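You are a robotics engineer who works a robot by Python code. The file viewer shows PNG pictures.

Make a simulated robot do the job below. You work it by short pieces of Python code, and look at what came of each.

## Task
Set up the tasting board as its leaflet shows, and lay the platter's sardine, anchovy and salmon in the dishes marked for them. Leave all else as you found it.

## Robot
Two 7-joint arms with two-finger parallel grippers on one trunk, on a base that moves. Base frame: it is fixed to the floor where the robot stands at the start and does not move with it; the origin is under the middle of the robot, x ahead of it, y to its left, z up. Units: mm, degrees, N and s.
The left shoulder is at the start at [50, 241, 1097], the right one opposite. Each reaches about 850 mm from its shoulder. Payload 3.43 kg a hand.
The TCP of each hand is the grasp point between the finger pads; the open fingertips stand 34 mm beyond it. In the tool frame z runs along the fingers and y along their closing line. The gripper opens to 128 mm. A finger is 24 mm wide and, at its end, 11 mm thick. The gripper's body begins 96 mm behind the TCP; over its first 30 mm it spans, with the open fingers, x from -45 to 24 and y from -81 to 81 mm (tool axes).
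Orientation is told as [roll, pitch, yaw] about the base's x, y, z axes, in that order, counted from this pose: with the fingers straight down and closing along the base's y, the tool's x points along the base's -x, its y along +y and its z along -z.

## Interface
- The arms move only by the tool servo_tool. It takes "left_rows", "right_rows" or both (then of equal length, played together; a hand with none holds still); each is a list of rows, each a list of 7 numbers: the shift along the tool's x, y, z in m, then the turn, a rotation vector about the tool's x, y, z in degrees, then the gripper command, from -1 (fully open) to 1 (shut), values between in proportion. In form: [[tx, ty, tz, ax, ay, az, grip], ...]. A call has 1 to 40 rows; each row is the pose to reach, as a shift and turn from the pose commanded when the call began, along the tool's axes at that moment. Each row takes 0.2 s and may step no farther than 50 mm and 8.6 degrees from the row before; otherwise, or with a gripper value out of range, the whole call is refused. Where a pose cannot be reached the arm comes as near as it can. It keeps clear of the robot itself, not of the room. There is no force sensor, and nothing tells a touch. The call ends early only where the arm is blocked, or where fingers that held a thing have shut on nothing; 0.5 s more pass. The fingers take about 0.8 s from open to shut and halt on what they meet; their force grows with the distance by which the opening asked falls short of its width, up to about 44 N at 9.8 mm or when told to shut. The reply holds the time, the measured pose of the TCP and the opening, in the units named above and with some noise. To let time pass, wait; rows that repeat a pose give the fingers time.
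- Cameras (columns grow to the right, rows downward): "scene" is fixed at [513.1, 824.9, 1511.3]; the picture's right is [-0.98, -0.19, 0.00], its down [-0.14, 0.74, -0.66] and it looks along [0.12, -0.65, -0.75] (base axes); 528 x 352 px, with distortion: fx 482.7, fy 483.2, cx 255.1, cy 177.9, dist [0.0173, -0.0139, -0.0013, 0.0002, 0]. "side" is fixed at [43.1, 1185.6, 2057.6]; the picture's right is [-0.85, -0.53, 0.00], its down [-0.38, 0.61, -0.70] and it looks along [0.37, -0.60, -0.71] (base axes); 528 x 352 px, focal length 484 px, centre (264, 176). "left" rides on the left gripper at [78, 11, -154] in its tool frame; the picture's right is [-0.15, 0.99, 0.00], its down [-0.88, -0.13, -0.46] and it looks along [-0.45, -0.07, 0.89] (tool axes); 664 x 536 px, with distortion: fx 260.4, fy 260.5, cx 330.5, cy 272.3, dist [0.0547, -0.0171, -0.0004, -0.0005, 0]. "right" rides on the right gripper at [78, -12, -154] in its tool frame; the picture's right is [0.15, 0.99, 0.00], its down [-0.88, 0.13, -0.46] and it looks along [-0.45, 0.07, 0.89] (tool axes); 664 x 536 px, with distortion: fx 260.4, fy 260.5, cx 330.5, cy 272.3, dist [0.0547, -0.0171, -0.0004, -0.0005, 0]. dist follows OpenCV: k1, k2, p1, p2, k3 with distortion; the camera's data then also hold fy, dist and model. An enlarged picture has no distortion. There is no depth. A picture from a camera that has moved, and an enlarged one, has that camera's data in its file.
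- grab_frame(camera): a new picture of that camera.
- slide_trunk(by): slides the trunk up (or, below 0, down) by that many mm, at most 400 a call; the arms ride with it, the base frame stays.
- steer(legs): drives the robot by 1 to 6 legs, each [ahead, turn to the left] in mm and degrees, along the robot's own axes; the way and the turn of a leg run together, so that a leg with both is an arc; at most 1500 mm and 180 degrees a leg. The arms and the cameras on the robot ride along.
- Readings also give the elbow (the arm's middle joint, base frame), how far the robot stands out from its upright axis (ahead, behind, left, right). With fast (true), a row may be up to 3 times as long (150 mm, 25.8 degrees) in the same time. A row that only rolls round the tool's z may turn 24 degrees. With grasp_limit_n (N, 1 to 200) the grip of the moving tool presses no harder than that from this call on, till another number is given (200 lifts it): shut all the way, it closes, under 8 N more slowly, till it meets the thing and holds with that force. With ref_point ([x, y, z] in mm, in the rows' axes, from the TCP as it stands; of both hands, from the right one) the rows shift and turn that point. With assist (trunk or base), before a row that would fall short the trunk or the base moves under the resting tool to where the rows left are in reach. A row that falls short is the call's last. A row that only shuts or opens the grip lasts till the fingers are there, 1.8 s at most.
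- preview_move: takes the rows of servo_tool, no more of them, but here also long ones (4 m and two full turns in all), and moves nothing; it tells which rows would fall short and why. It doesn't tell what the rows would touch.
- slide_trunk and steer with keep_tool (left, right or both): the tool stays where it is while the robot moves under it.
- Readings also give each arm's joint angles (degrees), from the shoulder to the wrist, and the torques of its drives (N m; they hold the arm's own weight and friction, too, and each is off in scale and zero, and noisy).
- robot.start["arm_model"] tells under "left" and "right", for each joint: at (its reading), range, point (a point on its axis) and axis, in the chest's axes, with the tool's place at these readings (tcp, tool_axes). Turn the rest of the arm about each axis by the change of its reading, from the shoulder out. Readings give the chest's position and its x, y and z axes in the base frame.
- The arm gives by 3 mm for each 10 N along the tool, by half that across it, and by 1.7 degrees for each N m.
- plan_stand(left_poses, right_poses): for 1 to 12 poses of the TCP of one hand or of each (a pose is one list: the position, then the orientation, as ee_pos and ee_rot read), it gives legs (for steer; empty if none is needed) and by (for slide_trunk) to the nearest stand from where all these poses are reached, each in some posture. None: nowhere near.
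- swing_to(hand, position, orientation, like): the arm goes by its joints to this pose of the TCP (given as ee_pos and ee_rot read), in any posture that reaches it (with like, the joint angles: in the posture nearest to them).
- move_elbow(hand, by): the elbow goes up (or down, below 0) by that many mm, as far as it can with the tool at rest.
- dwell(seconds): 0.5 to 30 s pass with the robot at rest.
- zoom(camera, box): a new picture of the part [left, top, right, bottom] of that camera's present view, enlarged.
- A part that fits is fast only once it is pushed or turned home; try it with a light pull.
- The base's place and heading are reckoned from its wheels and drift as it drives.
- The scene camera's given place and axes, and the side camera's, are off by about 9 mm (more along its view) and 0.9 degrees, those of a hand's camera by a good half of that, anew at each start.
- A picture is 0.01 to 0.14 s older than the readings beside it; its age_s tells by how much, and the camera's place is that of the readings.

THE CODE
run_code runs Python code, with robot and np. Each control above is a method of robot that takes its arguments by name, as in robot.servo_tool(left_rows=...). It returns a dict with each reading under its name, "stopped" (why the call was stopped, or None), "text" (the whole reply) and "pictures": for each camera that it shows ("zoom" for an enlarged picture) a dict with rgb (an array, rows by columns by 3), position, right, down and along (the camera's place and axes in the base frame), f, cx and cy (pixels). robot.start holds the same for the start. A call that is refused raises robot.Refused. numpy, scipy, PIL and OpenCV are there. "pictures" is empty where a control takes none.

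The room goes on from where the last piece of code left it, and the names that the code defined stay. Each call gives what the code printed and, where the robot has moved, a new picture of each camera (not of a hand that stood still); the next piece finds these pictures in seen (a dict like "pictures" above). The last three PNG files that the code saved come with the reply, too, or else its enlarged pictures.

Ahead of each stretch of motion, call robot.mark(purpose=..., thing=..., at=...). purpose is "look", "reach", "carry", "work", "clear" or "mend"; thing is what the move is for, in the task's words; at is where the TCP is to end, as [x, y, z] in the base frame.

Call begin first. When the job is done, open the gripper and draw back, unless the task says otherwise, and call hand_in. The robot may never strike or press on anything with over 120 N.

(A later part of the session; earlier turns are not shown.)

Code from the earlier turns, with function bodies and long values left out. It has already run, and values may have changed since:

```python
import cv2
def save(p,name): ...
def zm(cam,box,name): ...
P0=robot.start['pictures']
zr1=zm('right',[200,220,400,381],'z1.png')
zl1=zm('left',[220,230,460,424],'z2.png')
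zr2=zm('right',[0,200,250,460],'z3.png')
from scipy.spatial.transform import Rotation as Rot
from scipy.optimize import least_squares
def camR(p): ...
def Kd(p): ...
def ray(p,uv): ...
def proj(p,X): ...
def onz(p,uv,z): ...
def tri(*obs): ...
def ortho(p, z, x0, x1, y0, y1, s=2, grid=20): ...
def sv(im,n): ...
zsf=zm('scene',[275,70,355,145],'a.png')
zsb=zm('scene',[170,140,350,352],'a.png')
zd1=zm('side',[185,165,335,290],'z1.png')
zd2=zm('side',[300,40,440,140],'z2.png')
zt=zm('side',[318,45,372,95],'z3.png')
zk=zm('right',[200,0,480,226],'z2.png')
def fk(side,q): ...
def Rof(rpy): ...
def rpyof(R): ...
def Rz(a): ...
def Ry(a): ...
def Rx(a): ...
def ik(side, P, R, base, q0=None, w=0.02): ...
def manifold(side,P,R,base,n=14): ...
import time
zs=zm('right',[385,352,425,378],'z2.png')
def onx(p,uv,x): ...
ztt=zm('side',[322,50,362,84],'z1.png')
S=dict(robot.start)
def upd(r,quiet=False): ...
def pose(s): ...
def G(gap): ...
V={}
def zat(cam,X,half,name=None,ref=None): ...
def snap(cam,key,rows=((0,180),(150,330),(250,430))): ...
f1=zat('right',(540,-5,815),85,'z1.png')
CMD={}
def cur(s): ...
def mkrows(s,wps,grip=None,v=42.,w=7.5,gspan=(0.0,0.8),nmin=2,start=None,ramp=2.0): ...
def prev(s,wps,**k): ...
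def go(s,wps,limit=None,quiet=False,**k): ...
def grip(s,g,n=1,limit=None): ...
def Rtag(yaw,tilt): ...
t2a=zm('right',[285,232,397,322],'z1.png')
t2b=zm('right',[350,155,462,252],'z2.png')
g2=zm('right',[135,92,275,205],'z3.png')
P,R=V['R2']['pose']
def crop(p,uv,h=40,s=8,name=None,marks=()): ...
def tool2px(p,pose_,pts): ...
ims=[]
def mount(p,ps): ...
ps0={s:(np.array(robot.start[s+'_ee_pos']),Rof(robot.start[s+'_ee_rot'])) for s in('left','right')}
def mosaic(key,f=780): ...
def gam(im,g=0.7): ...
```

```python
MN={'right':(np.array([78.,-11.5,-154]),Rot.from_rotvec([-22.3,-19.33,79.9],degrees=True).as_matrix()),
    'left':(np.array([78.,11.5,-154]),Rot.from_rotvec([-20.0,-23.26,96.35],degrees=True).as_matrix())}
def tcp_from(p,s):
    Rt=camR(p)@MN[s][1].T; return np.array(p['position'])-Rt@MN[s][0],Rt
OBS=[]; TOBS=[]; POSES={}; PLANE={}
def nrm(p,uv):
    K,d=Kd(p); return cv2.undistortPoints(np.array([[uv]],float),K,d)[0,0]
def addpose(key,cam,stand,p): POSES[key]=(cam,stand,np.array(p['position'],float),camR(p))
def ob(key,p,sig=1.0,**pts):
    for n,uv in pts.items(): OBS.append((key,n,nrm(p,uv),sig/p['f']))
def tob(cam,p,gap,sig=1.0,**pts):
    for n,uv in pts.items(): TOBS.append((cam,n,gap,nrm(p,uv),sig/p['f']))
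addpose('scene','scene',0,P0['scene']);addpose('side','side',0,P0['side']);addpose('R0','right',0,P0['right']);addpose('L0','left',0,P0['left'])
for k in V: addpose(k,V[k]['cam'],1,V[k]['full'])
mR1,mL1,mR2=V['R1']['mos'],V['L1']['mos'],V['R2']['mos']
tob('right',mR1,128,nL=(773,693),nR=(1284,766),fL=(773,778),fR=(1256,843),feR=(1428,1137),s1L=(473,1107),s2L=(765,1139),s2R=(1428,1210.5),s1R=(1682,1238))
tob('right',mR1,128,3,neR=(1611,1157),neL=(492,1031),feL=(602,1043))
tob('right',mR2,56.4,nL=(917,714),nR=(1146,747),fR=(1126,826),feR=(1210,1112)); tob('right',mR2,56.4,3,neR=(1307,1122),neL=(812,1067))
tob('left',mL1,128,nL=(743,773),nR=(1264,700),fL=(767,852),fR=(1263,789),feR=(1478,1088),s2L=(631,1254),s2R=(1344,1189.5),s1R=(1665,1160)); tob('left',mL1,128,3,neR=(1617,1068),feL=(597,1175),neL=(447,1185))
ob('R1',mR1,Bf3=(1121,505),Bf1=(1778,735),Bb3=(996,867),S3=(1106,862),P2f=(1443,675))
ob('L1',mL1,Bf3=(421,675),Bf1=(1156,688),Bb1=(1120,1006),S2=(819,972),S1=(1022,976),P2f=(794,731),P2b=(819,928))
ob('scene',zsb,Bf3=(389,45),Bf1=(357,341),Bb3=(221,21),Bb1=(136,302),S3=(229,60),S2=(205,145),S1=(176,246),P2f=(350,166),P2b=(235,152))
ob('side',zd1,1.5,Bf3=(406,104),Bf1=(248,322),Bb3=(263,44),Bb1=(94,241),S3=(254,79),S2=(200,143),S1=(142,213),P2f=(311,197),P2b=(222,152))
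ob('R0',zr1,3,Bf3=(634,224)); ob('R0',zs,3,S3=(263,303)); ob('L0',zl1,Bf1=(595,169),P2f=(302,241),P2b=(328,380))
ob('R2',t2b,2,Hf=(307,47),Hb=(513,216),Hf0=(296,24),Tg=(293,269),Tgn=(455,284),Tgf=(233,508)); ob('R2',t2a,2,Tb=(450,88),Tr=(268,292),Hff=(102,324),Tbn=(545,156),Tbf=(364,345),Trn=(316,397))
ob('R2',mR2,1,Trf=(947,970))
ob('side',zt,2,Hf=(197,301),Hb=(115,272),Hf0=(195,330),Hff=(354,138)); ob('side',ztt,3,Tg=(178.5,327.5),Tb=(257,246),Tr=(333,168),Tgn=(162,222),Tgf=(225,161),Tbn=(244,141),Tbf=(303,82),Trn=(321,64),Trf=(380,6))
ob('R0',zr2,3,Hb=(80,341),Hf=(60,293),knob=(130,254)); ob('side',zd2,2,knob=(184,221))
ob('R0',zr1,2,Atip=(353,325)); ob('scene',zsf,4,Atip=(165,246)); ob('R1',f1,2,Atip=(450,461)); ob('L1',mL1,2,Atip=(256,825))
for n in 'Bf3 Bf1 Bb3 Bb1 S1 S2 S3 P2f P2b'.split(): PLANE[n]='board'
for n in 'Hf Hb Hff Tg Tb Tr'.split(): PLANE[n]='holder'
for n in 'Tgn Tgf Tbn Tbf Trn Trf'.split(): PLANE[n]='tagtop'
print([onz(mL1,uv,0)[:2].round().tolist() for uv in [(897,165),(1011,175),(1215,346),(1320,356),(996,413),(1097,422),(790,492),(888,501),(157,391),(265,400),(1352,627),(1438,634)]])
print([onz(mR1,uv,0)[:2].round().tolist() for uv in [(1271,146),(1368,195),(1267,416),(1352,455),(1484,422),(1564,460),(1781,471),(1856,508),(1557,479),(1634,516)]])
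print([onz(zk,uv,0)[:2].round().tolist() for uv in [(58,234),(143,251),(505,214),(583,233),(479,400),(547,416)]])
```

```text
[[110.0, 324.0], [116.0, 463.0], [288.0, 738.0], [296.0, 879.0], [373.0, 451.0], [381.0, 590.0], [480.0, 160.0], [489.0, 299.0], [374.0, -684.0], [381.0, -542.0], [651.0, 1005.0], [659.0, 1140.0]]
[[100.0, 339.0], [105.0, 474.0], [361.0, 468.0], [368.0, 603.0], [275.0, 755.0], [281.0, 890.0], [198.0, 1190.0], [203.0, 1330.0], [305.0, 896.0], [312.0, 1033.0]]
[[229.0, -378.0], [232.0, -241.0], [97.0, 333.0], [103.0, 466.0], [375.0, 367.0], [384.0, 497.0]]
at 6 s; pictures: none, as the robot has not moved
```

```python
ob('L1',mL1,F1=(897,165),F2=(1011,175),F3=(1215,346),F4=(1320,356),F5=(996,413),F6=(1097,422))
ob('R1',mR1,F1=(1271,146),F2=(1368,195),F3=(1484,422),F4=(1564,460),F5=(1267,416),F6=(1352,455))
ob('R0',zk,F1=(505,214),F2=(583,233))
for i in range(1,7): PLANE['F%d'%i]='floor'
def rv(a): return cv2.Rodrigues(np.radians(np.asarray(a,float)))[0]
SOL={}
def campose(key,g):
    cam,st,c,R=POSES[key]; h=g('cam_'+cam)
    c=c+R@h[:3]; R=R@rv(h[3:])
    if cam in('left','right'):
        n=g('n_'+key); c=c+n[:3]; R=rv(n[3:])@R
        if st:
            o=g('st%d'%st); Q=rv([0,0,o[2]]); pv=np.array([205,19,0.]); c=Q@(c-pv)+pv+[o[0],o[1],0]; R=Q@R
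    return c,R
def solve(verbose=True):
    var={}
    for c in('scene','side','left','right'): var['cam_'+c]=np.zeros(6)
    for k,(cam,st,_,_) in POSES.items():
        if cam in('left','right'): var['n_'+k]=np.zeros(6)
        if st: var['st%d'%st]=np.zeros(3)
    var['fing']=np.array([11.8,0.5,34]); var['screw']=np.array([24,65,35,-110.])
    for pl in set(PLANE.values()): var['pl_'+pl]=np.array([dict(floor=0,tagtop=910).get(pl,838.)])
    for key,n,uv,s in OBS:
        if 'X_'+n not in var:
            _,_,c,R=POSES[key]; d=R@np.r_[uv,1]; z=var['pl_'+PLANE[n]][0] if n in PLANE else 850
            var['X_'+n]=c+d*(z-c[2])/d[2]
    for k in var:
        if k in SOL: var[k]=SOL[k]
    idx={};i=0
    for k,v in var.items(): idx[k]=slice(i,i+len(v)); i+=len(v)
    x0=np.concatenate(list(var.values())).astype(float)
    def res(x,det=False):
        g=lambda k:x[idx[k]]; out=[]; D=[]
        cp={k:campose(k,g) for k in POSES}
        for key,n,uv,s in OBS:
            c,R=cp[key]; X=(g('X_'+n)-c)@R; e=(X[:2]/X[2]-uv)/s; out.append(e); D.append((key,n,e))
        f=g('fing'); sc=g('screw'); hm={}
        for cam in MN: h=g('cam_'+cam); hm[cam]=(MN[cam][0]+MN[cam][1]@h[:3],MN[cam][1]@rv(h[3:]))
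        for cam,n,gap,uv,s in TOBS:
            c,R=hm[cam]; sg=1 if n[-1]=='R' else -1
            pr=lambda X:(lambda Y:Y[:2]/Y[2])((np.array(X)-c)@R)
            if n[0]=='s': e=(pr([sc[0],sg*sc[int(n[1])],sc[3]])-uv)/s
            else:
                X=[f[0]*(1 if n[0]=='n' else -1),sg*(gap/2+f[1]),f[2]]; a=pr(X)
                if n[1]=='e':
                    b=pr([X[0],X[1],-50]); d=(b-a)/np.linalg.norm(b-a); e=np.array([(d[0]*(uv-a)[1]-d[1]*(uv-a)[0])/s])
                else: e=(a-uv)/s
                e=e/1.5
            out.append(e); D.append((cam,n,e))
        if det: return D
        out.append((f-[11.8,0.5,34])/[0.5,0.7,0.5])
        for k in var:
            if k in('cam_scene','cam_side'): out.append(g(k)/[9,9,14,.9,.9,.9])
            elif k.startswith('cam_'): out.append(g(k)/[5,5,7,.5,.5,.5])
            elif k.startswith('n_'): out.append(g(k)/[.8,.8,.8,.1,.1,.1])
            elif k.startswith('st'): out.append(g(k)/[15,15,2])
        for n,pl in PLANE.items():
            if 'X_'+n in idx: out.append((g('X_'+n)[2:]-g('pl_'+pl))/0.3)
        out.append(g('pl_floor')/1.0)
        return np.concatenate(out)
    s=least_squares(res,x0,loss='soft_l1',f_scale=2,max_nfev=40,x_scale='jac')
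    C=np.linalg.pinv(s.jac.T@s.jac); sd=np.sqrt(np.diag(C))
    for k in var:
        SOL[k]=s.x[idx[k]].copy()
        if verbose and (verbose>1 or not k.startswith('X_')): print(k,SOL[k],'+-',sd[idx[k]])
    print('cost',s.cost,[(a,b,e.round(1).tolist()) for a,b,e in res(s.x,True) if np.abs(e).max()>2.2])
t=time.time(); solve(2); print(time.time()-t)
```

```text
cam_scene [-8.38  1.52  1.39  0.28 -0.3  -0.44] +- [5.7  5.05 3.18 0.32 0.36 0.3 ]
cam_side [-7.55  2.33  0.12  0.49  0.03 -0.18] +- [6.81 5.96 6.48 0.2  0.23 0.23]
cam_left [-1.65 -4.96  5.6   0.15 -0.12 -0.21] +- [0.19 0.48 1.09 0.13 0.08 0.07]
cam_right [-5.69 -3.32  1.25 -0.07 -0.56 -0.05] +- [0.27 0.48 1.11 0.13 0.08 0.06]
n_R0 [ 0.25  0.11 -0.14  0.12 -0.01 -0.05] +- [0.77 0.75 0.67 0.08 0.07 0.09]
n_L0 [-0.34 -0.17 -0.43 -0.02  0.08  0.03] +- [0.78 0.75 0.77 0.09 0.1  0.1 ]
n_R1 [-0.01 -0.03  0.35 -0.1  -0.01  0.04] +- [0.65 0.72 0.67 0.08 0.07 0.08]
st1 [-3.83 -1.04  0.22] +- [1.42 1.61 0.15]
n_L1 [-0.02 -0.    0.33  0.   -0.   -0.04] +- [0.67 0.74 0.66 0.08 0.08 0.08]
n_R2 [ 0.01  0.03 -0.09  0.    0.   -0.  ] +- [0.77 0.79 0.78 0.1  0.1  0.1 ]
fing [11.7   0.93 33.92] +- [0.12 0.29 0.5 ]
screw [  22.42   53.92   29.6  -104.67] +- [0.59 0.49 0.28 1.03]
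pl_floor [-0.] +- [0.99]
pl_tagtop [888.41] +- [2.4]
pl_holder [820.28] +- [2.09]
pl_board [824.51] +- [1.32]
X_Bf3 [494.17 169.06 824.32] +- [1.43 1.11 1.34]
X_Bf1 [490.25 529.21 824.5 ] +- [1.44 1.23 1.33]
X_Bb3 [692.61 174.05 824.56] +- [1.7  1.28 1.36]
X_S3 [669.98 231.94 824.58] +- [1.61 1.16 1.35]
X_P2f [517.41 349.94 824.62] +- [1.38 1.09 1.34]
X_Bb1 [688.92 531.82 824.49] +- [1.84 1.4  1.36]
X_S2 [669.11 351.23 824.49] +- [1.71 1.29 1.36]
X_S1 [668.03 471.27 824.52] +- [1.75 1.32 1.36]
X_P2b [637.53 352.72 824.5 ] +- [1.66 1.23 1.36]
X_Hf [ 715.11 -491.45  820.25] +- [2.46 1.76 2.09]
X_Hb [ 774.55 -493.04  820.27] +- [2.54 1.8  2.09]
X_Hf0 [ 715.19 -491.14  798.76] +- [2.52 1.79 2.47]
X_Tg [ 743.9  -528.86  820.3 ] +- [2.6  1.86 2.1 ]
X_Tgn [ 745.82 -500.95  888.42] +- [2.57 1.75 2.4 ]
X_Tgf [ 743.56 -558.13  888.4 ] +- [2.71 1.99 2.41]
X_Tb [ 742.22 -604.44  820.29] +- [2.78 2.1  2.11]
X_Tr [ 740.17 -680.58  820.28] +- [2.99 2.43 2.11]
X_Hff [ 710.04 -716.4   820.27] +- [3.04 2.58 2.11]
X_Tbn [ 743.08 -575.9   888.42] +- [2.75 2.07 2.41]
X_Tbf [ 741.83 -634.19  888.39] +- [2.9  2.42 2.42]
X_Trn [ 741.71 -652.12  888.39] +- [2.95 2.54 2.42]
X_Trf [ 739.28 -707.99  888.41] +- [3.1  2.93 2.42]
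X_knob [ 597.07 -338.58  881.83] +- [5.74 8.63 7.24]
X_Atip [591.88  35.55 805.14] +- [1.79 1.26 1.94]
X_F1 [101.51 318.15   0.01] +- [2.95 1.85 1.04]
X_F2 [107.38 453.33  -0.03] +- [2.91 1.95 1.04]
X_F3 [276.61 730.3    0.01] +- [2.9  2.09 1.04]
X_F4 [283.3  867.08  -0.03] +- [3.04 2.37 1.04]
X_F5 [362.59 445.76   0.02] +- [2.77 1.94 1.04]
X_F6 [369.34 582.11  -0.01] +- [2.79 1.9  1.04]
cost 38.02449136537412 [('right', 'neR', [-2.3])]
3.58063006401062
at 6 s; pictures: none, as the robot has not moved
```

```python
STAND=1
def to_odo(X,st=None):
    o=SOL['st%d'%(st or STAND)]; pv=np.array([205,19,0.]); return (np.array(X,float)-pv-[o[0],o[1],0])@rv([0,0,o[2]])+pv
def to_true(X,st=None):
    o=SOL['st%d'%(st or STAND)]; pv=np.array([205,19,0.]); return (np.array(X,float)-pv)@rv([0,0,o[2]]).T+pv+[o[0],o[1],0]
def fix(p,cam):
    q=dict(p); h=SOL['cam_'+cam]; R=camR(p); c=p['position']+R@h[:3]; R=R@rv(h[3:])
    q.update(position=c,right=R[:,0],down=R[:,1],along=R[:,2]); return q
def fixk(p,key):
    q=dict(p); c,R=campose(key,lambda k:SOL[k]); q.update(position=c,right=R[:,0],down=R[:,1],along=R[:,2]); return q
def intool(p,cam):
    q=dict(p); h=SOL['cam_'+cam]; R=MN[cam][1]@rv(h[3:]); q.update(position=MN[cam][0]+MN[cam][1]@h[:3],right=R[:,0],down=R[:,1],along=R[:,2]); return q
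cr=to_odo((SOL['X_Trn']+SOL['X_Trf'])/2)-[0,0,13]
Rr=Rtag(-1.5,-15); Gr=cr-22*Rr[:,2]; print(cr,Gr)
print(tcp_from(t2a,'right')[0],CMD['right'][0])
robot.mark(purpose='reach',thing='salmon tag',at=Gr.tolist())
r=go('right',[(Gr-72*Rr[:,2]+[-12,18,0],Rtag(2,-14)),(Gr-42*Rr[:,2],Rr)],grip=G(36))
t3=zat('right',cr,56,'z1.png'); print(tcp_from(t3,'right')[0],rpyof(tcp_from(t3,'right')[1]),rpyof(Rr))
t3b=zat('right',to_odo(SOL['X_Tb'])+[0,50,30],110,'z2.png')
s3=zat('side',SOL['X_Trn']+[0,0,10],44,'z3.png',ref=fix(P0['side'],'side'))
```

```text
[ 741.7  -681.03  875.4 ] [ 741.85 -675.34  896.65]
[ 686.28 -550.06 1004.79] [ 685. -550. 1005.]
right 6 rows; t 7.8 pos [ 743.  -664.7  937.1] err [ 0.87 -0.22 -0.12] rot [-0.1, -15.0, -91.5] roterr [ 0.    0.1  -0.03] gap 35.6 
 q [108.7, 63.8, -112.4, 28.9, -94.8, 88.2, -115.2] tq [11.86, -3.3, 0.99, -0.14, -0.46, -0.4, 0.03] chest [204.5, 18.2, 1097.7] base [207.3, 20.8, 9.6]
[ 741.33 -664.69  936.88] [ -0.09 -14.88 -91.5 ] [  0.  -15.  -91.5]
at 8 s; pictures: scene, right, side, z1.png, z2.png, z3.png
```

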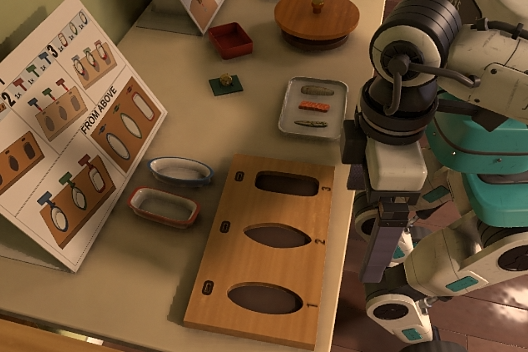

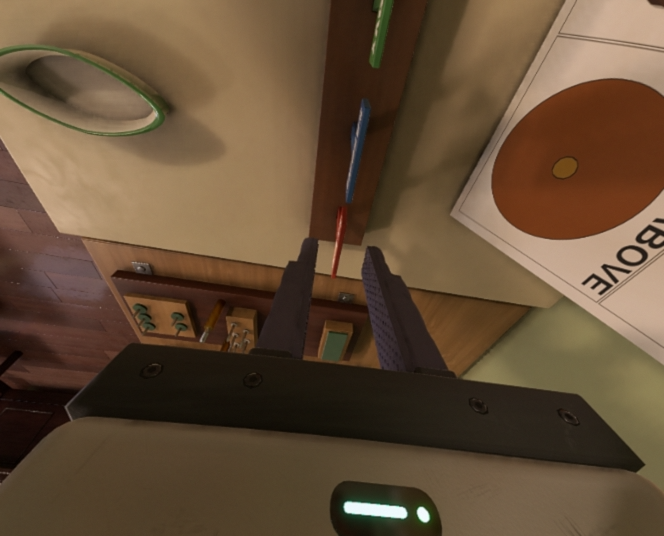

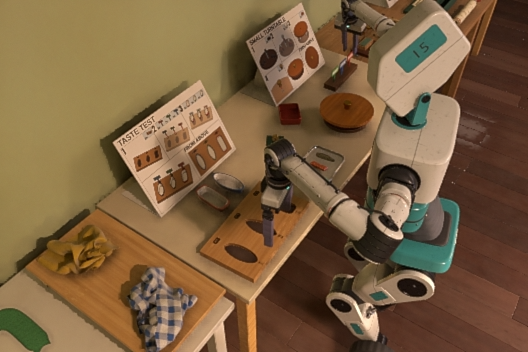

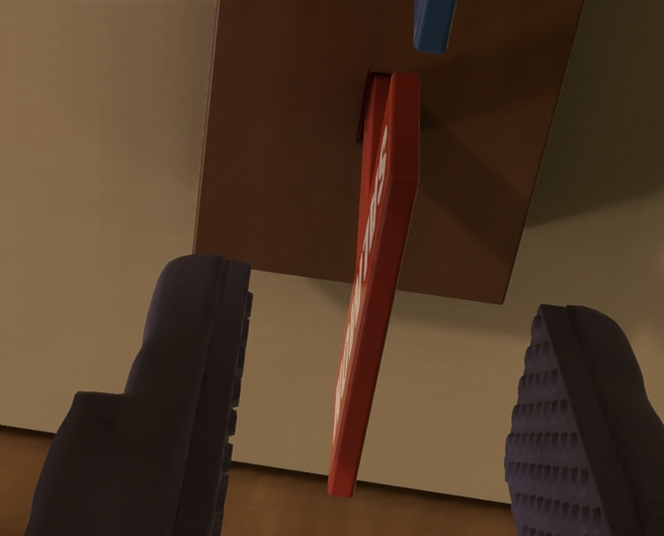

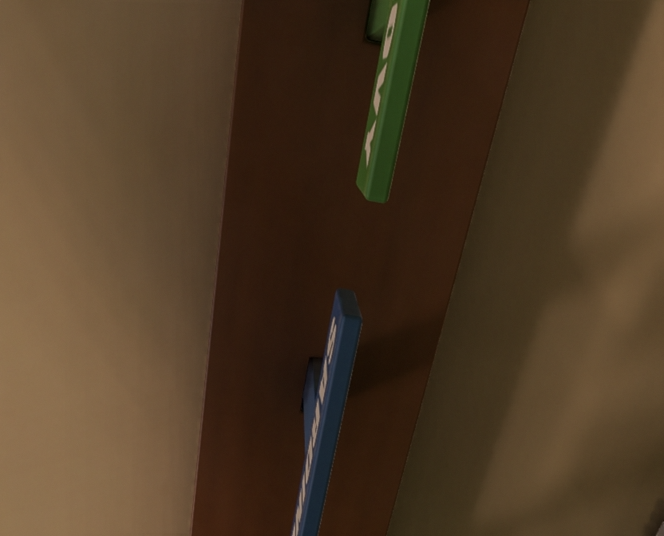

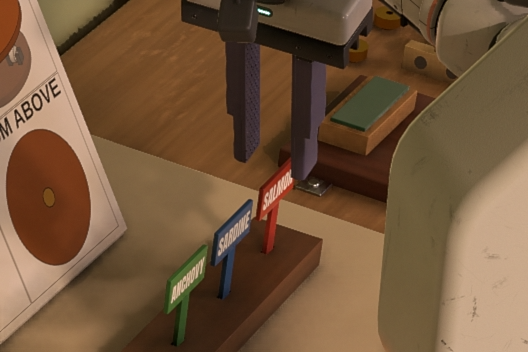

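```python
addpose('R3','right',1,t3)
ob('R3',t3,2,Trn=(405,178),Trf=(340,495),Hff=(190,261),Tbf=(431,53),Tr=(378,108))
ob('R3',t3b,1.5,Tgf=(377,201),Tbn=(353,319))
tob('right',t3,35.9,2,nL=(251,263),nR=(540,305))
g3=zm('right',[0,20,190,173],'z1.png')
solve(1)
for n in 'Trn Trf Tr Tbn Tbf Tb Tgn Tgf Tg'.split(): print(n,to_odo(SOL['X_'+n]))
q=fix(t3,'right'); zt_=SOL['pl_tagtop'][0]
print([onz(q,uv,zt_) for uv in[(391,177),(419,180),(328,494),(353,496)]])
print([onx(q,uv,742.3) for uv in[(406,73),(405,178)]])
print([onz(q,uv,SOL['pl_holder'][0]) for uv in[(368,71),(356,141)]])
```

```text
cam_scene [-8.32  1.65  1.42  0.29 -0.31 -0.45] +- [5.7  5.03 3.14 0.32 0.36 0.3 ]
cam_side [-8.59  2.73 -0.1   0.51  0.07 -0.19] +- [6.79 5.96 6.32 0.19 0.23 0.22]
cam_left [-1.66 -4.9   5.49  0.16 -0.12 -0.21] +- [0.19 0.47 0.96 0.13 0.08 0.07]
cam_right [-5.61 -3.25  1.14 -0.05 -0.58 -0.04] +- [0.26 0.47 0.97 0.12 0.08 0.06]
n_R0 [ 0.23  0.13 -0.01  0.11 -0.02 -0.04] +- [0.77 0.75 0.66 0.08 0.07 0.09]
n_L0 [-0.33 -0.2  -0.43 -0.02  0.07  0.03] +- [0.78 0.75 0.77 0.09 0.09 0.1 ]
n_R1 [-0.05 -0.12  0.34 -0.1  -0.01  0.03] +- [0.65 0.72 0.67 0.08 0.07 0.08]
st1 [-3.56 -1.23  0.25] +- [1.41 1.6  0.15]
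n_L1 [-0.01  0.    0.3   0.   -0.   -0.05] +- [0.67 0.74 0.66 0.08 0.08 0.09]
n_R2 [-0.54 -0.35  0.15 -0.03  0.04 -0.04] +- [0.71 0.66 0.7  0.09 0.09 0.09]
n_R3 [ 0.59  0.48 -0.33  0.04 -0.04  0.01] +- [0.73 0.71 0.7  0.1  0.1  0.09]
fing [11.68  0.92 33.89] +- [0.11 0.23 0.5 ]
screw [  22.54   53.82   29.54 -104.86] +- [0.54 0.47 0.27 0.92]
pl_floor [-0.01] +- [0.99]
pl_tagtop [888.61] +- [1.65]
pl_holder [820.83] +- [1.71]
pl_board [824.52] +- [1.25]
cost 42.804131441239136 [('right', 'neR', [-2.3])]
Trn [ 741.83 -653.45  888.64]
Trf [ 739.87 -710.42  888.58]
Tr [ 740.4  -681.43  820.84]
Tbn [ 743.88 -577.6   888.6 ]
Tbf [ 742.34 -635.62  888.6 ]
Tb [ 742.69 -605.87  820.84]
Tgn [ 746.95 -502.5   888.63]
Tgf [ 744.43 -559.81  888.59]
Tg [ 744.72 -530.35  820.85]
[array([ 739.24, -654.35,  888.61]), array([ 742.9 , -654.29,  888.61]), array([ 737.4 , -711.74,  888.61]), array([ 741.28, -711.56,  888.61])]
[array([ 742.3 , -664.67,  840.2 ]), array([ 742.3 , -663.74,  872.97])]
[array([ 737.1 , -675.28,  820.83]), array([ 736.73, -689.07,  820.83])]
at 8 s; pictures: z1.png
```

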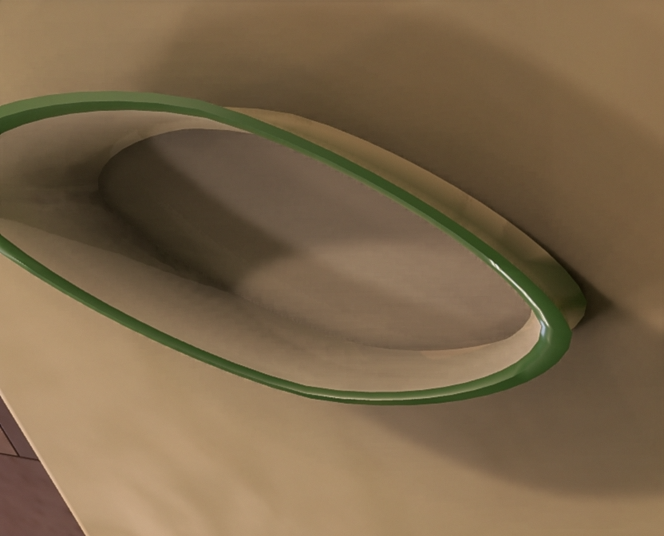

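```python
Rr=Rtag(-1.7,-15); cr=np.array([741.0,-682.4,875.9]); Gr=cr-21*Rr[:,2]
robot.mark(purpose='reach',thing='salmon tag',at=Gr.tolist())
r=go('right',[(Gr,Rr)],grip=G(18),v=25)
r=grip('right',1.0)
t4=zat('right',cr-[0,0,10],66,'z1.png'); print(tcp_from(t4,'right')[0],rpyof(tcp_from(t4,'right')[1]),Gr)
s4=zat('side',SOL['X_Trn']+[0,0,-10],44,'z3.png',ref=fix(P0['side'],'side'))
```

```text
right 4 rows; t 9.0 pos [ 742.5 -676.1  895.6] err [ 1.34  0.87 -0.58] rot [-0.1, -15.0, -91.5] roterr [0.   0.1  0.17] gap 18.6 
 q [101.1, 63.4, -111.0, 25.0, -91.2, 83.0, -117.3] tq [11.45, -2.43, 1.24, -0.84, -0.4, -0.25, -0.07] chest [204.6, 18.2, 1097.7] base [207.3, 20.8, 9.6]
right gap 3.0 pos [742.6, -676.0, 895.7] [-0.1, -15.0, -91.5] stopped None tq [11.29, -2.07, 1.14, -0.33, -0.42, -0.21, -0.03]
[ 742.67 -677.11  896.62] [  0.07 -14.93 -91.46] [ 741.16 -676.97  896.18]
at 10 s; pictures: scene, right, side, z1.png, z3.png
```

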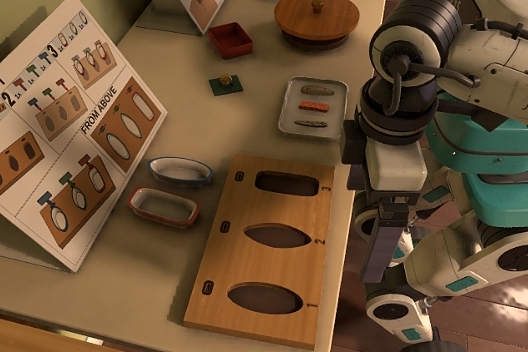

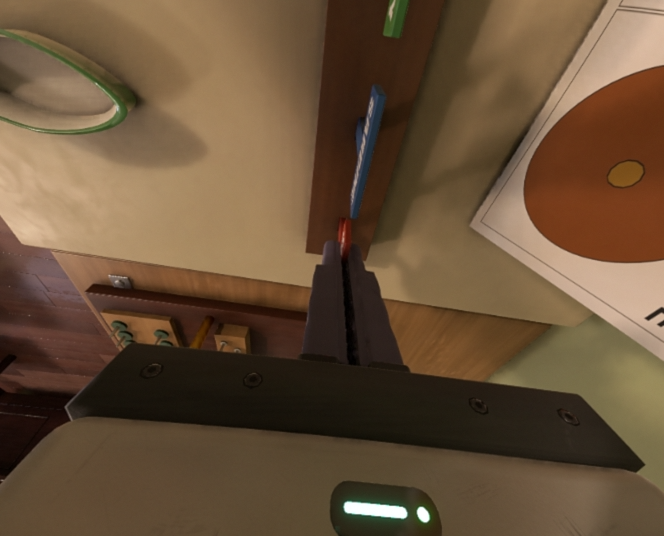

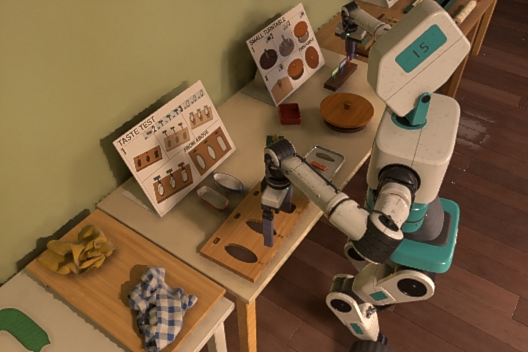

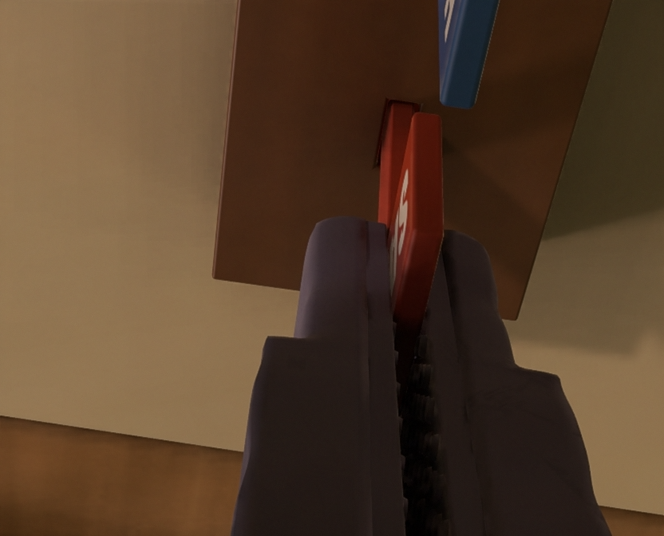

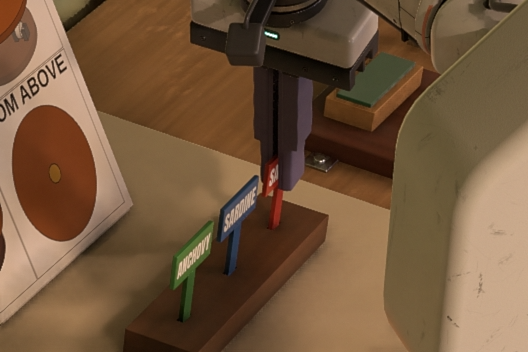

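```python
GRASP={'r':(Gr.copy(),Rr.copy(),t4)}
def pre_turn(P,R,d):
    pv=np.array([*S['chest position'][:2],0.]); return Rz(-d)@(np.array(P,float)-pv)+pv,Rz(-d)@R
Pe,Re=pre_turn((674,236,975),Rtag(0.2,-15),33.5)
wps=[(Gr+[0,0,14],Rr),(Gr+[0,0,32],Rr),((716,-640,985),Rtag(-4,-15)),((705,-450,1000),Rtag(-14,-15)),(Pe,Re)]
rows,_,_,Y=mkrows('right',wps); print(Y[:6,:3])
r=prev('right',wps)
if r['every row is in reach']:
    robot.mark(purpose='carry',thing='salmon tag',at=[674,236,897])
    r=go('right',wps,ramp=3)
    k5=zm('right',[290,170,402,260],'z1.png')
    s5=zat('scene',Pe-[0,0,55],44,'z2.png',ref=fix(P0['scene'],'scene'))
    s5b=zat('side',Pe-[0,0,55],44,'z3.png',ref=fix(P0['side'],'side'))
```

```text
[[ 741.16 -676.97  910.09]
 [ 738.43 -674.23  943.25]
 [ 723.06 -655.51  974.4 ]
 [ 713.32 -621.19  988.88]
 [ 709.67 -581.97  993.97]
 [ 707.3  -542.43  997.12]]
19 every row is in reach
at 10 s; pictures: scene, side
```

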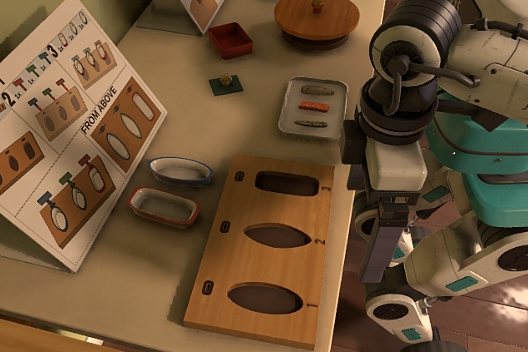

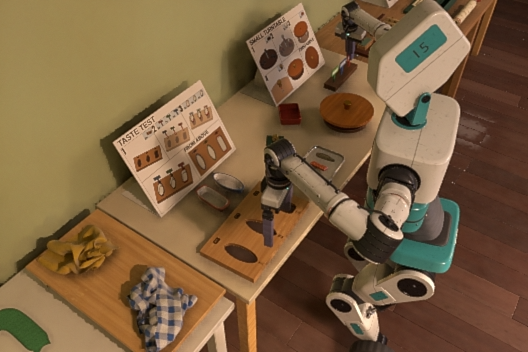

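```python
robot.mark(purpose='carry',thing='salmon tag',at=[674,236,897])
r=go('right',wps,ramp=4)
k5=zm('right',[290,170,402,260],'z1.png')
s5=zat('scene',Pe-[0,0,55],44,'z2.png',ref=fix(P0['scene'],'scene'))
s5b=zat('side',Pe-[0,0,55],44,'z3.png',ref=fix(P0['side'],'side'))
```

```text
right 20 rows; t 14.4 pos [715.3 -57.6 976.5] err [-0.92  1.71  1.5 ] rot [0.2, -15.0, -123.2] roterr [-0.11 -0.16  0.15] gap 3.0 
 q [113.7, 20.8, -108.4, 74.9, -65.7, 102.1, 2.9] tq [16.32, 1.77, 4.1, -1.2, -0.05, 0.11, -0.09] chest [204.5, 18.2, 1097.7] base [205.7, 21.5, 9.5]
at 14 s; pictures: scene, right, side, z1.png, z2.png, z3.png
```

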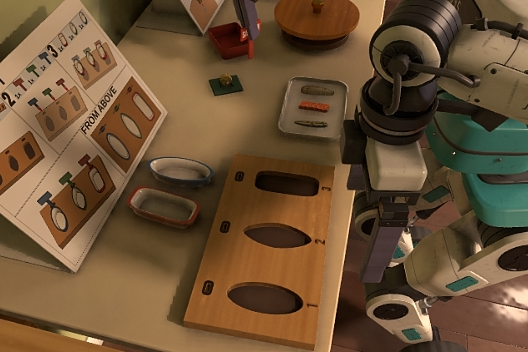

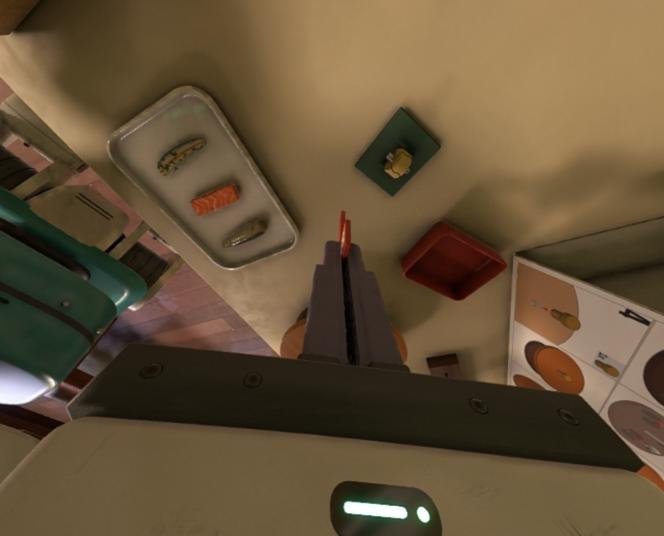

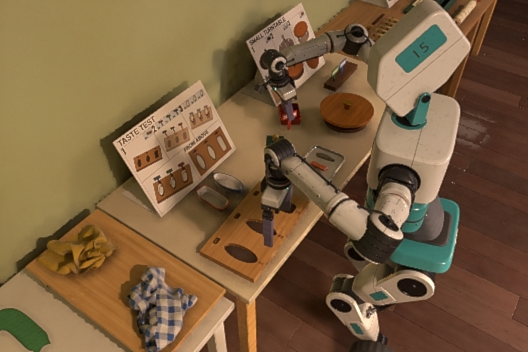

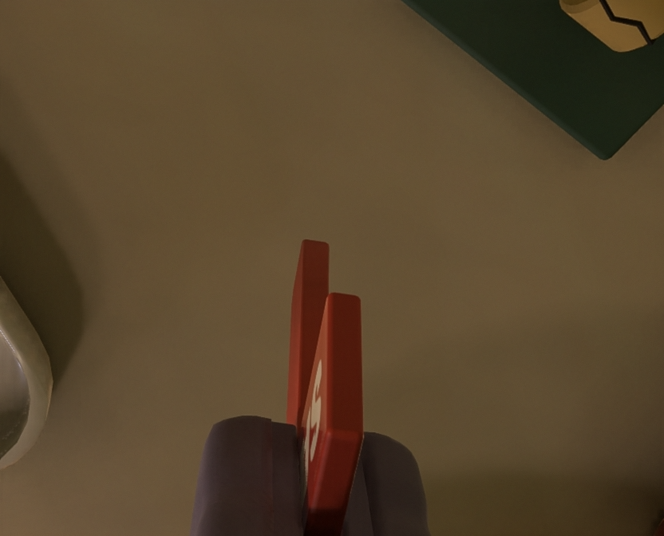

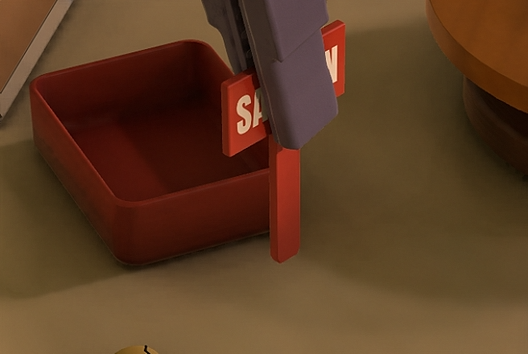

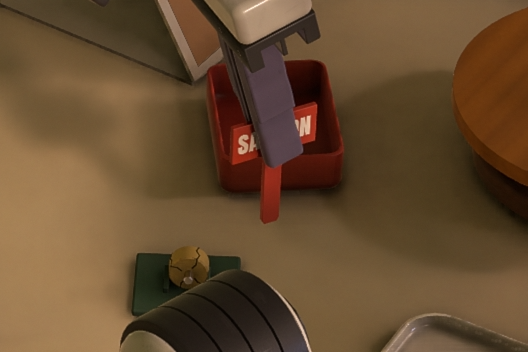

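```python
f5=zm('right',[130,110,300,265],'a.png'); addpose('R5','right',1,k5); k5g=zm('right',[335,95,460,200],'a.png')
def onplane(p,uv,P,n):
    o,v=ray(p,uv); return o+v*np.dot(P-o,n)/np.dot(v,n)
def tagcoords(p,uvs,P,R,tilt,off=-2,st=None,true=True):
    # (along tag's +y, up) from the TCP
    if true: P=to_true(P,st); R=Rz(SOL['st%d'%(st or STAND)][2])@R
    T=R@(Rx(tilt)@Rof([0,0,-90])).T
    return np.array([(onplane(p,uv,P+off*R[:,1],R[:,1])-P)@T for uv in uvs])[:,1:]
print('scene',tagcoords(fix(s5,'scene'),[(229,83),(230,157),(345,22),(345,94),(276,140),(277,257),(299,244),(280,263),(297,254)],Pe,Re,-15))
print('side',tagcoords(fix(s5b,'side'),[(232,127),(233,166),(317,103),(316,141),(264,222),(277,219)],Pe,Re,-15))
print('hand',tagcoords(intool(k5,'right'),[(346,433),(344,294),(316,241)],np.zeros(3),np.eye(3),-15,off=0,true=False))
Tt=(Rx(-15)@Rof([0,0,-90])).T
print(proj(intool(k5,'right'),np.array([[0,23.6,-7.3],[0,23.6,-31.3],[0,-5.4+4.3,-93]])@Tt.T))
sv(np.hstack([crop(s5,(285,180),100,4),crop(s5b,(272,165),66,6)[:800] if False else cv2.resize(crop(s5b,(272,165),66,6),(800,800))]),'z1.png')
robot.mark(purpose='carry',thing='salmon tag',at=[674,236,897])
r=upd(robot.steer(legs=[[0,33.5]])); CMD.clear(); STAND=2
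snap('right','R6',rows=((0,180),(150,330))); m=mosaic('R6'); sv(gam(m['rgb'][:1000]),'z2.png')
```

```text
scene [[ 20.98  -6.58]
 [ 21.31 -35.45]
 [-36.39  -7.41]
 [-36.79 -36.08]
 [ -1.51 -38.98]
 [ -1.47 -87.9 ]
 [-13.01 -87.9 ]
 [ -3.   -91.26]
 [-11.94 -91.72]]
side [[ 26.05  -5.03]
 [ 24.32 -35.81]
 [-32.52  -5.67]
 [-33.55 -35.5 ]
 [  0.55 -88.81]
 [ -8.74 -89.6 ]]
hand [[ 23.63  -5.53]
 [ 22.87 -34.47]
 [ -0.29 -88.8 ]]
[[345.89 423.29]
 [345.2  302.78]
 [315.42 232.31]]
stopped: None t 16.7 base [204.6, 20.2, 42.4] chest [205.1, 18.2, 1097.7]
right [676.0, 228.5, 976.2] [0.1, -14.8, -90.6] 3.0 [113.7, 21.0, -108.3, 75.0, -65.7, 102.0, 2.7]
left [188.7, 521.8, 1049.2] [0.0, 0.0, 42.3] 128.1 [4.0, 117.3, 16.0, 114.8, 123.2, -95.1, 29.3]
at 17 s; pictures: scene, right, left, side, a.png, z1.png, z2.png
```

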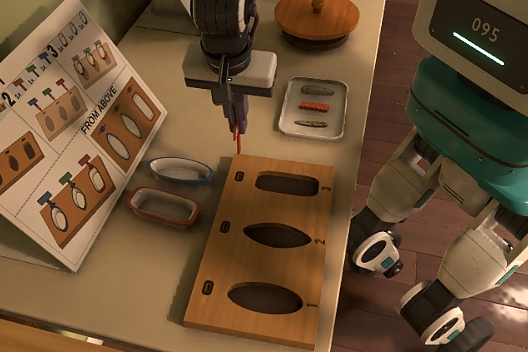

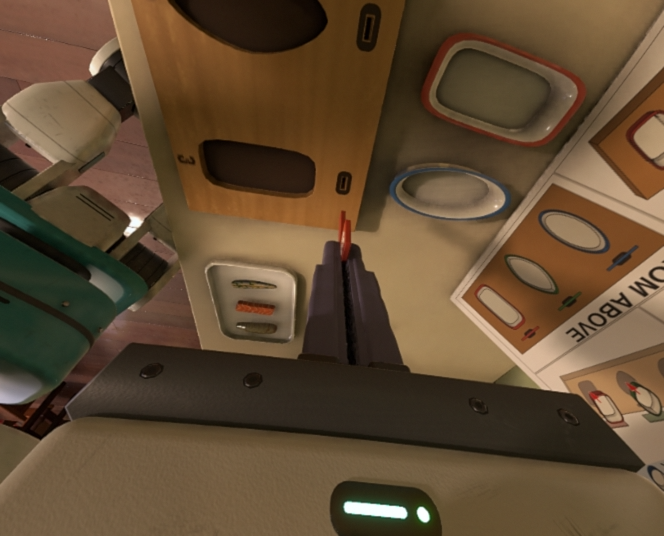

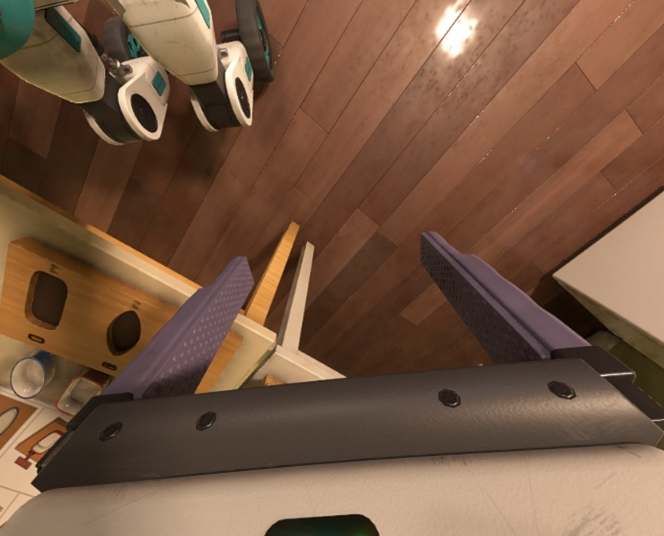

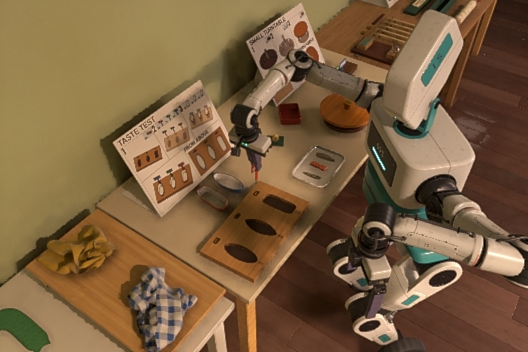

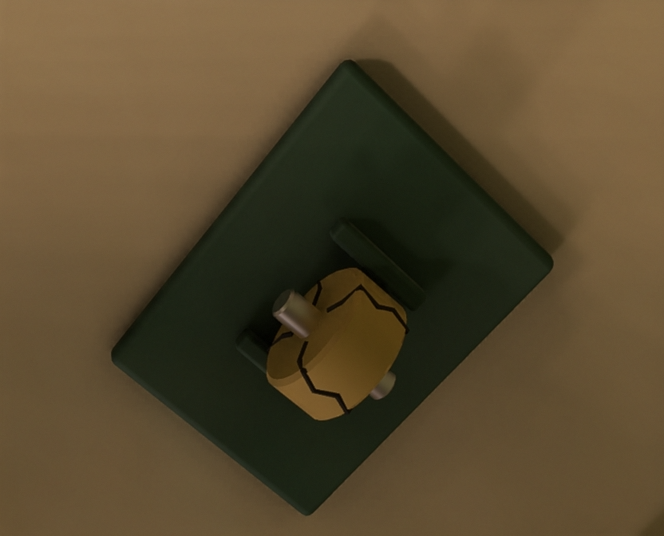

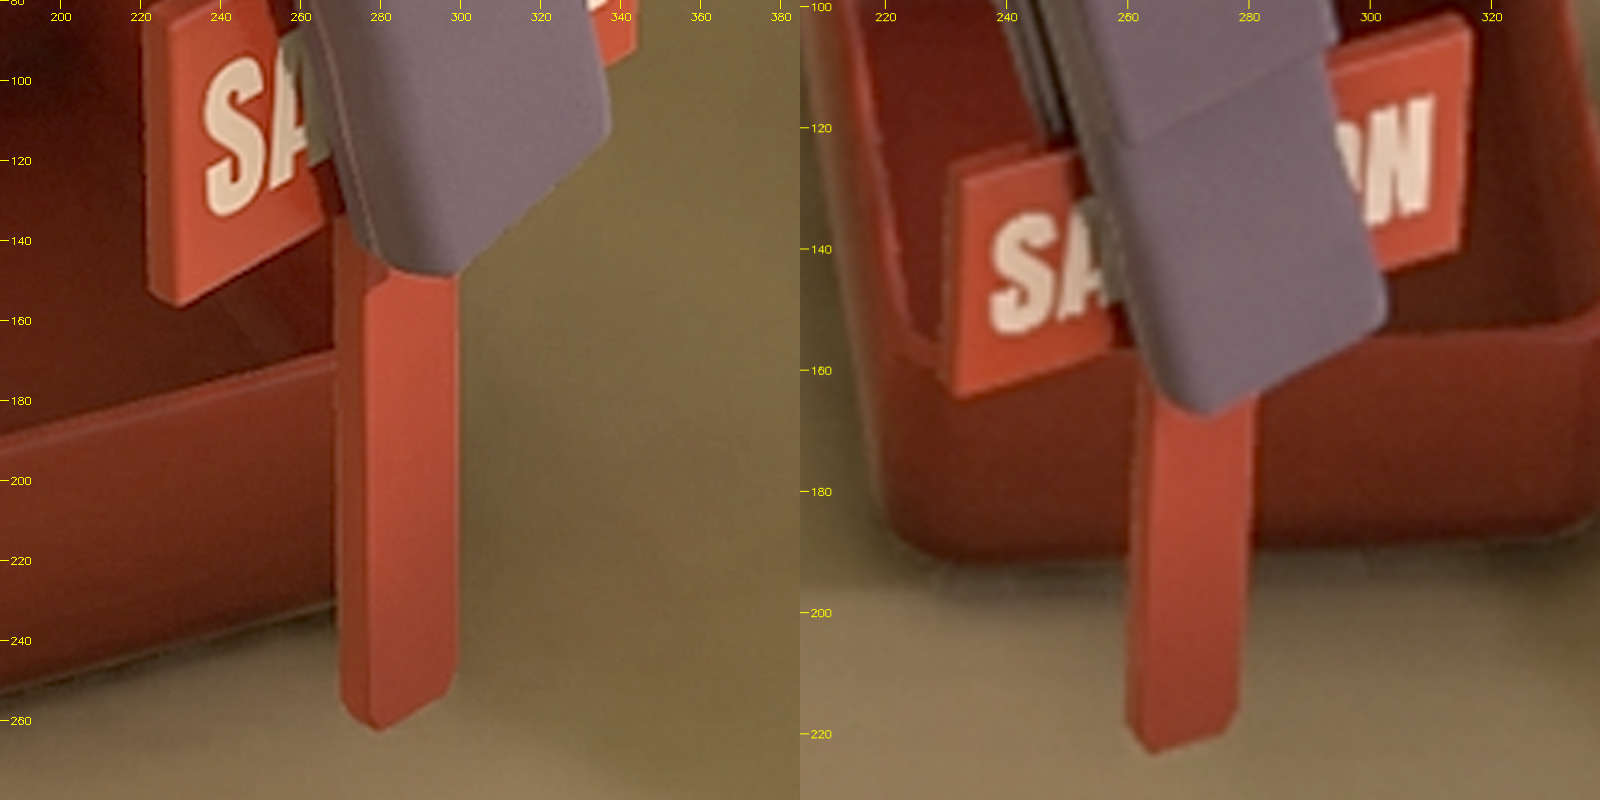

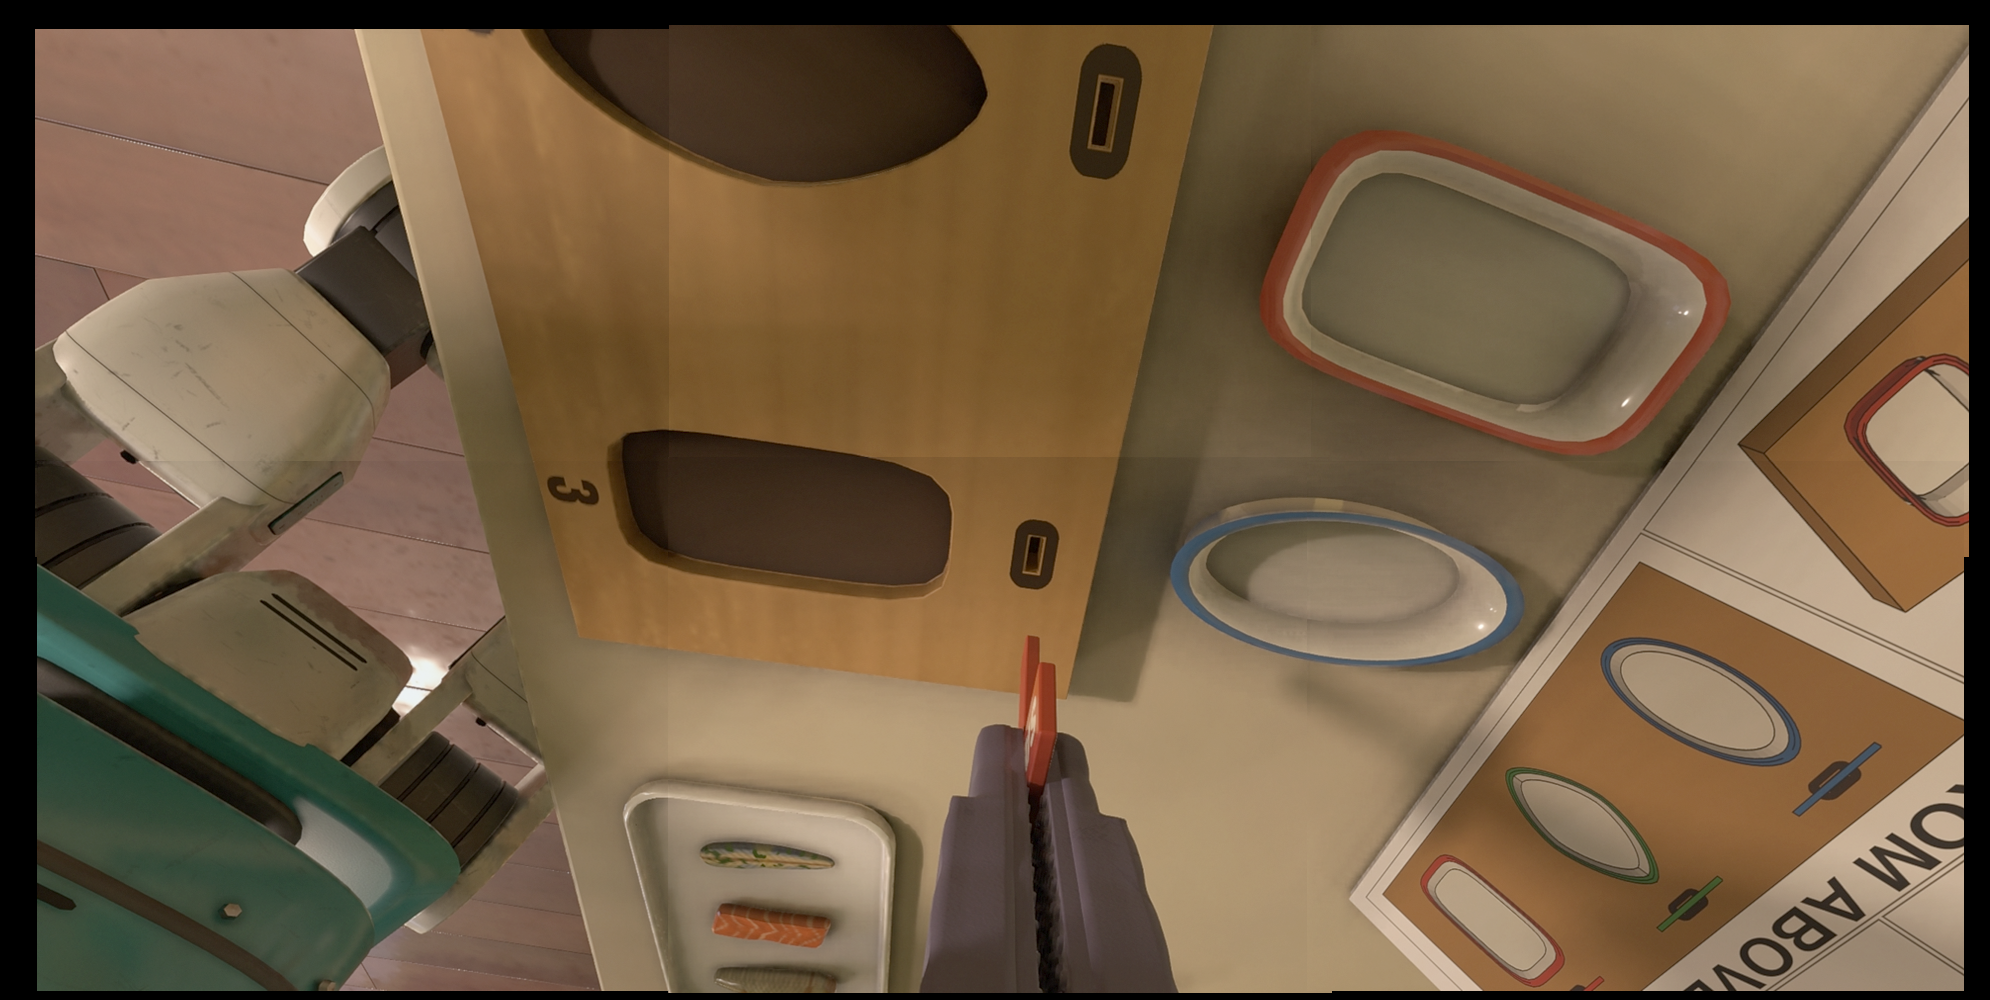

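```python
mR6=V['R6']['mos']; addpose('R6','right',2,mR6)
k6=zm('right',[290,160,402,250],'z1.png')
ob('R6',mR6,1,S3=(1034.5,555),S2=(1105,113),Bb3=(1067,697),Bf3=(580,636),P2b=(987,93)); ob('R6',mR6,2,Atip=(834,864))
solve(1)
print('other table',onz(fix(seen['left'],'left'),(553,274),800),onz(fix(seen['left'],'left'),(553,274),950))
q=fix(mR6,'right'); zb=SOL['pl_board'][0]
print([onz(q,uv,zb) for uv in[(1034.5,555),(1105,113),(1067,697),(580,636),(1212,30),(423,32)]])
print(to_odo(SOL['X_S3']),to_odo(SOL['X_S2']),to_odo(SOL['X_S1']))
Pt,Rt=tcp_from(mR6,'right'); print(Pt,rpyof(Rt))
```

```text
cam_scene [-6.76  2.09  1.89  0.32 -0.41 -0.48] +- [5.48 4.92 3.1  0.31 0.35 0.29]
cam_side [-8.18  3.27  0.63  0.53  0.05 -0.21] +- [6.74 5.96 6.34 0.19 0.22 0.22]
cam_left [-1.67 -4.95  5.51  0.15 -0.12 -0.2 ] +- [0.19 0.45 0.95 0.12 0.08 0.07]
cam_right [-5.58 -3.31  1.15 -0.07 -0.59 -0.04] +- [0.26 0.46 0.97 0.11 0.08 0.06]
n_R0 [ 0.3   0.16  0.08  0.12 -0.02 -0.04] +- [0.77 0.75 0.65 0.08 0.07 0.09]
n_L0 [-0.38 -0.22 -0.38 -0.03  0.08  0.02] +- [0.78 0.75 0.76 0.09 0.09 0.09]
n_R1 [-0.08 -0.07  0.64 -0.09 -0.02  0.03] +- [0.65 0.71 0.66 0.08 0.07 0.08]
st1 [-3.38 -1.4   0.28] +- [1.37 1.59 0.15]
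n_L1 [ 0.03 -0.02  0.    0.01 -0.   -0.04] +- [0.67 0.74 0.6  0.08 0.08 0.08]
n_R2 [-0.53 -0.36  0.15 -0.03  0.04 -0.04] +- [0.7  0.66 0.7  0.09 0.09 0.09]
n_R3 [ 0.58  0.46 -0.31  0.04 -0.04  0.01] +- [0.72 0.7  0.69 0.1  0.1  0.09]
n_R5 [ 0.  0. -0.  0. -0.  0.] +- [0.8 0.8 0.8 0.1 0.1 0.1]
n_R6 [-0.01  0.   -0.1   0.    0.03  0.  ] +- [0.8  0.8  0.64 0.1  0.1  0.1 ]
st2 [-2.52  0.22  0.59] +- [1.96 2.2  0.22]
fing [11.68  0.92 33.89] +- [0.11 0.23 0.5 ]
screw [  22.6    53.79   29.53 -104.87] +- [0.54 0.47 0.27 0.92]
pl_floor [-0.02] +- [0.99]
pl_tagtop [888.67] +- [1.65]
pl_holder [820.95] +- [1.7]
pl_board [824.79] +- [1.18]
cost 47.886755850618535 [('L1', 'P2b', [-3.0, -0.2]), ('right', 'neR', [-2.4])]
other table [ 85.73 893.48 800.  ] [ 99.74 734.69 950.  ]
[array([675.06, 226.58, 824.79]), array([674.44, 347.11, 824.79]), array([698.08, 168.46, 824.79]), array([498.54, 166.89, 824.79]), array([697.39, 365.39, 824.79]), array([498.  , 340.45, 824.79])]
[674.85 226.79 824.87] [674.34 347.05 824.86] [674.77 466.35 824.79]
[674.63 227.5  975.92] [  0.16 -14.73 -90.64]
at 17 s; pictures: z1.png
```

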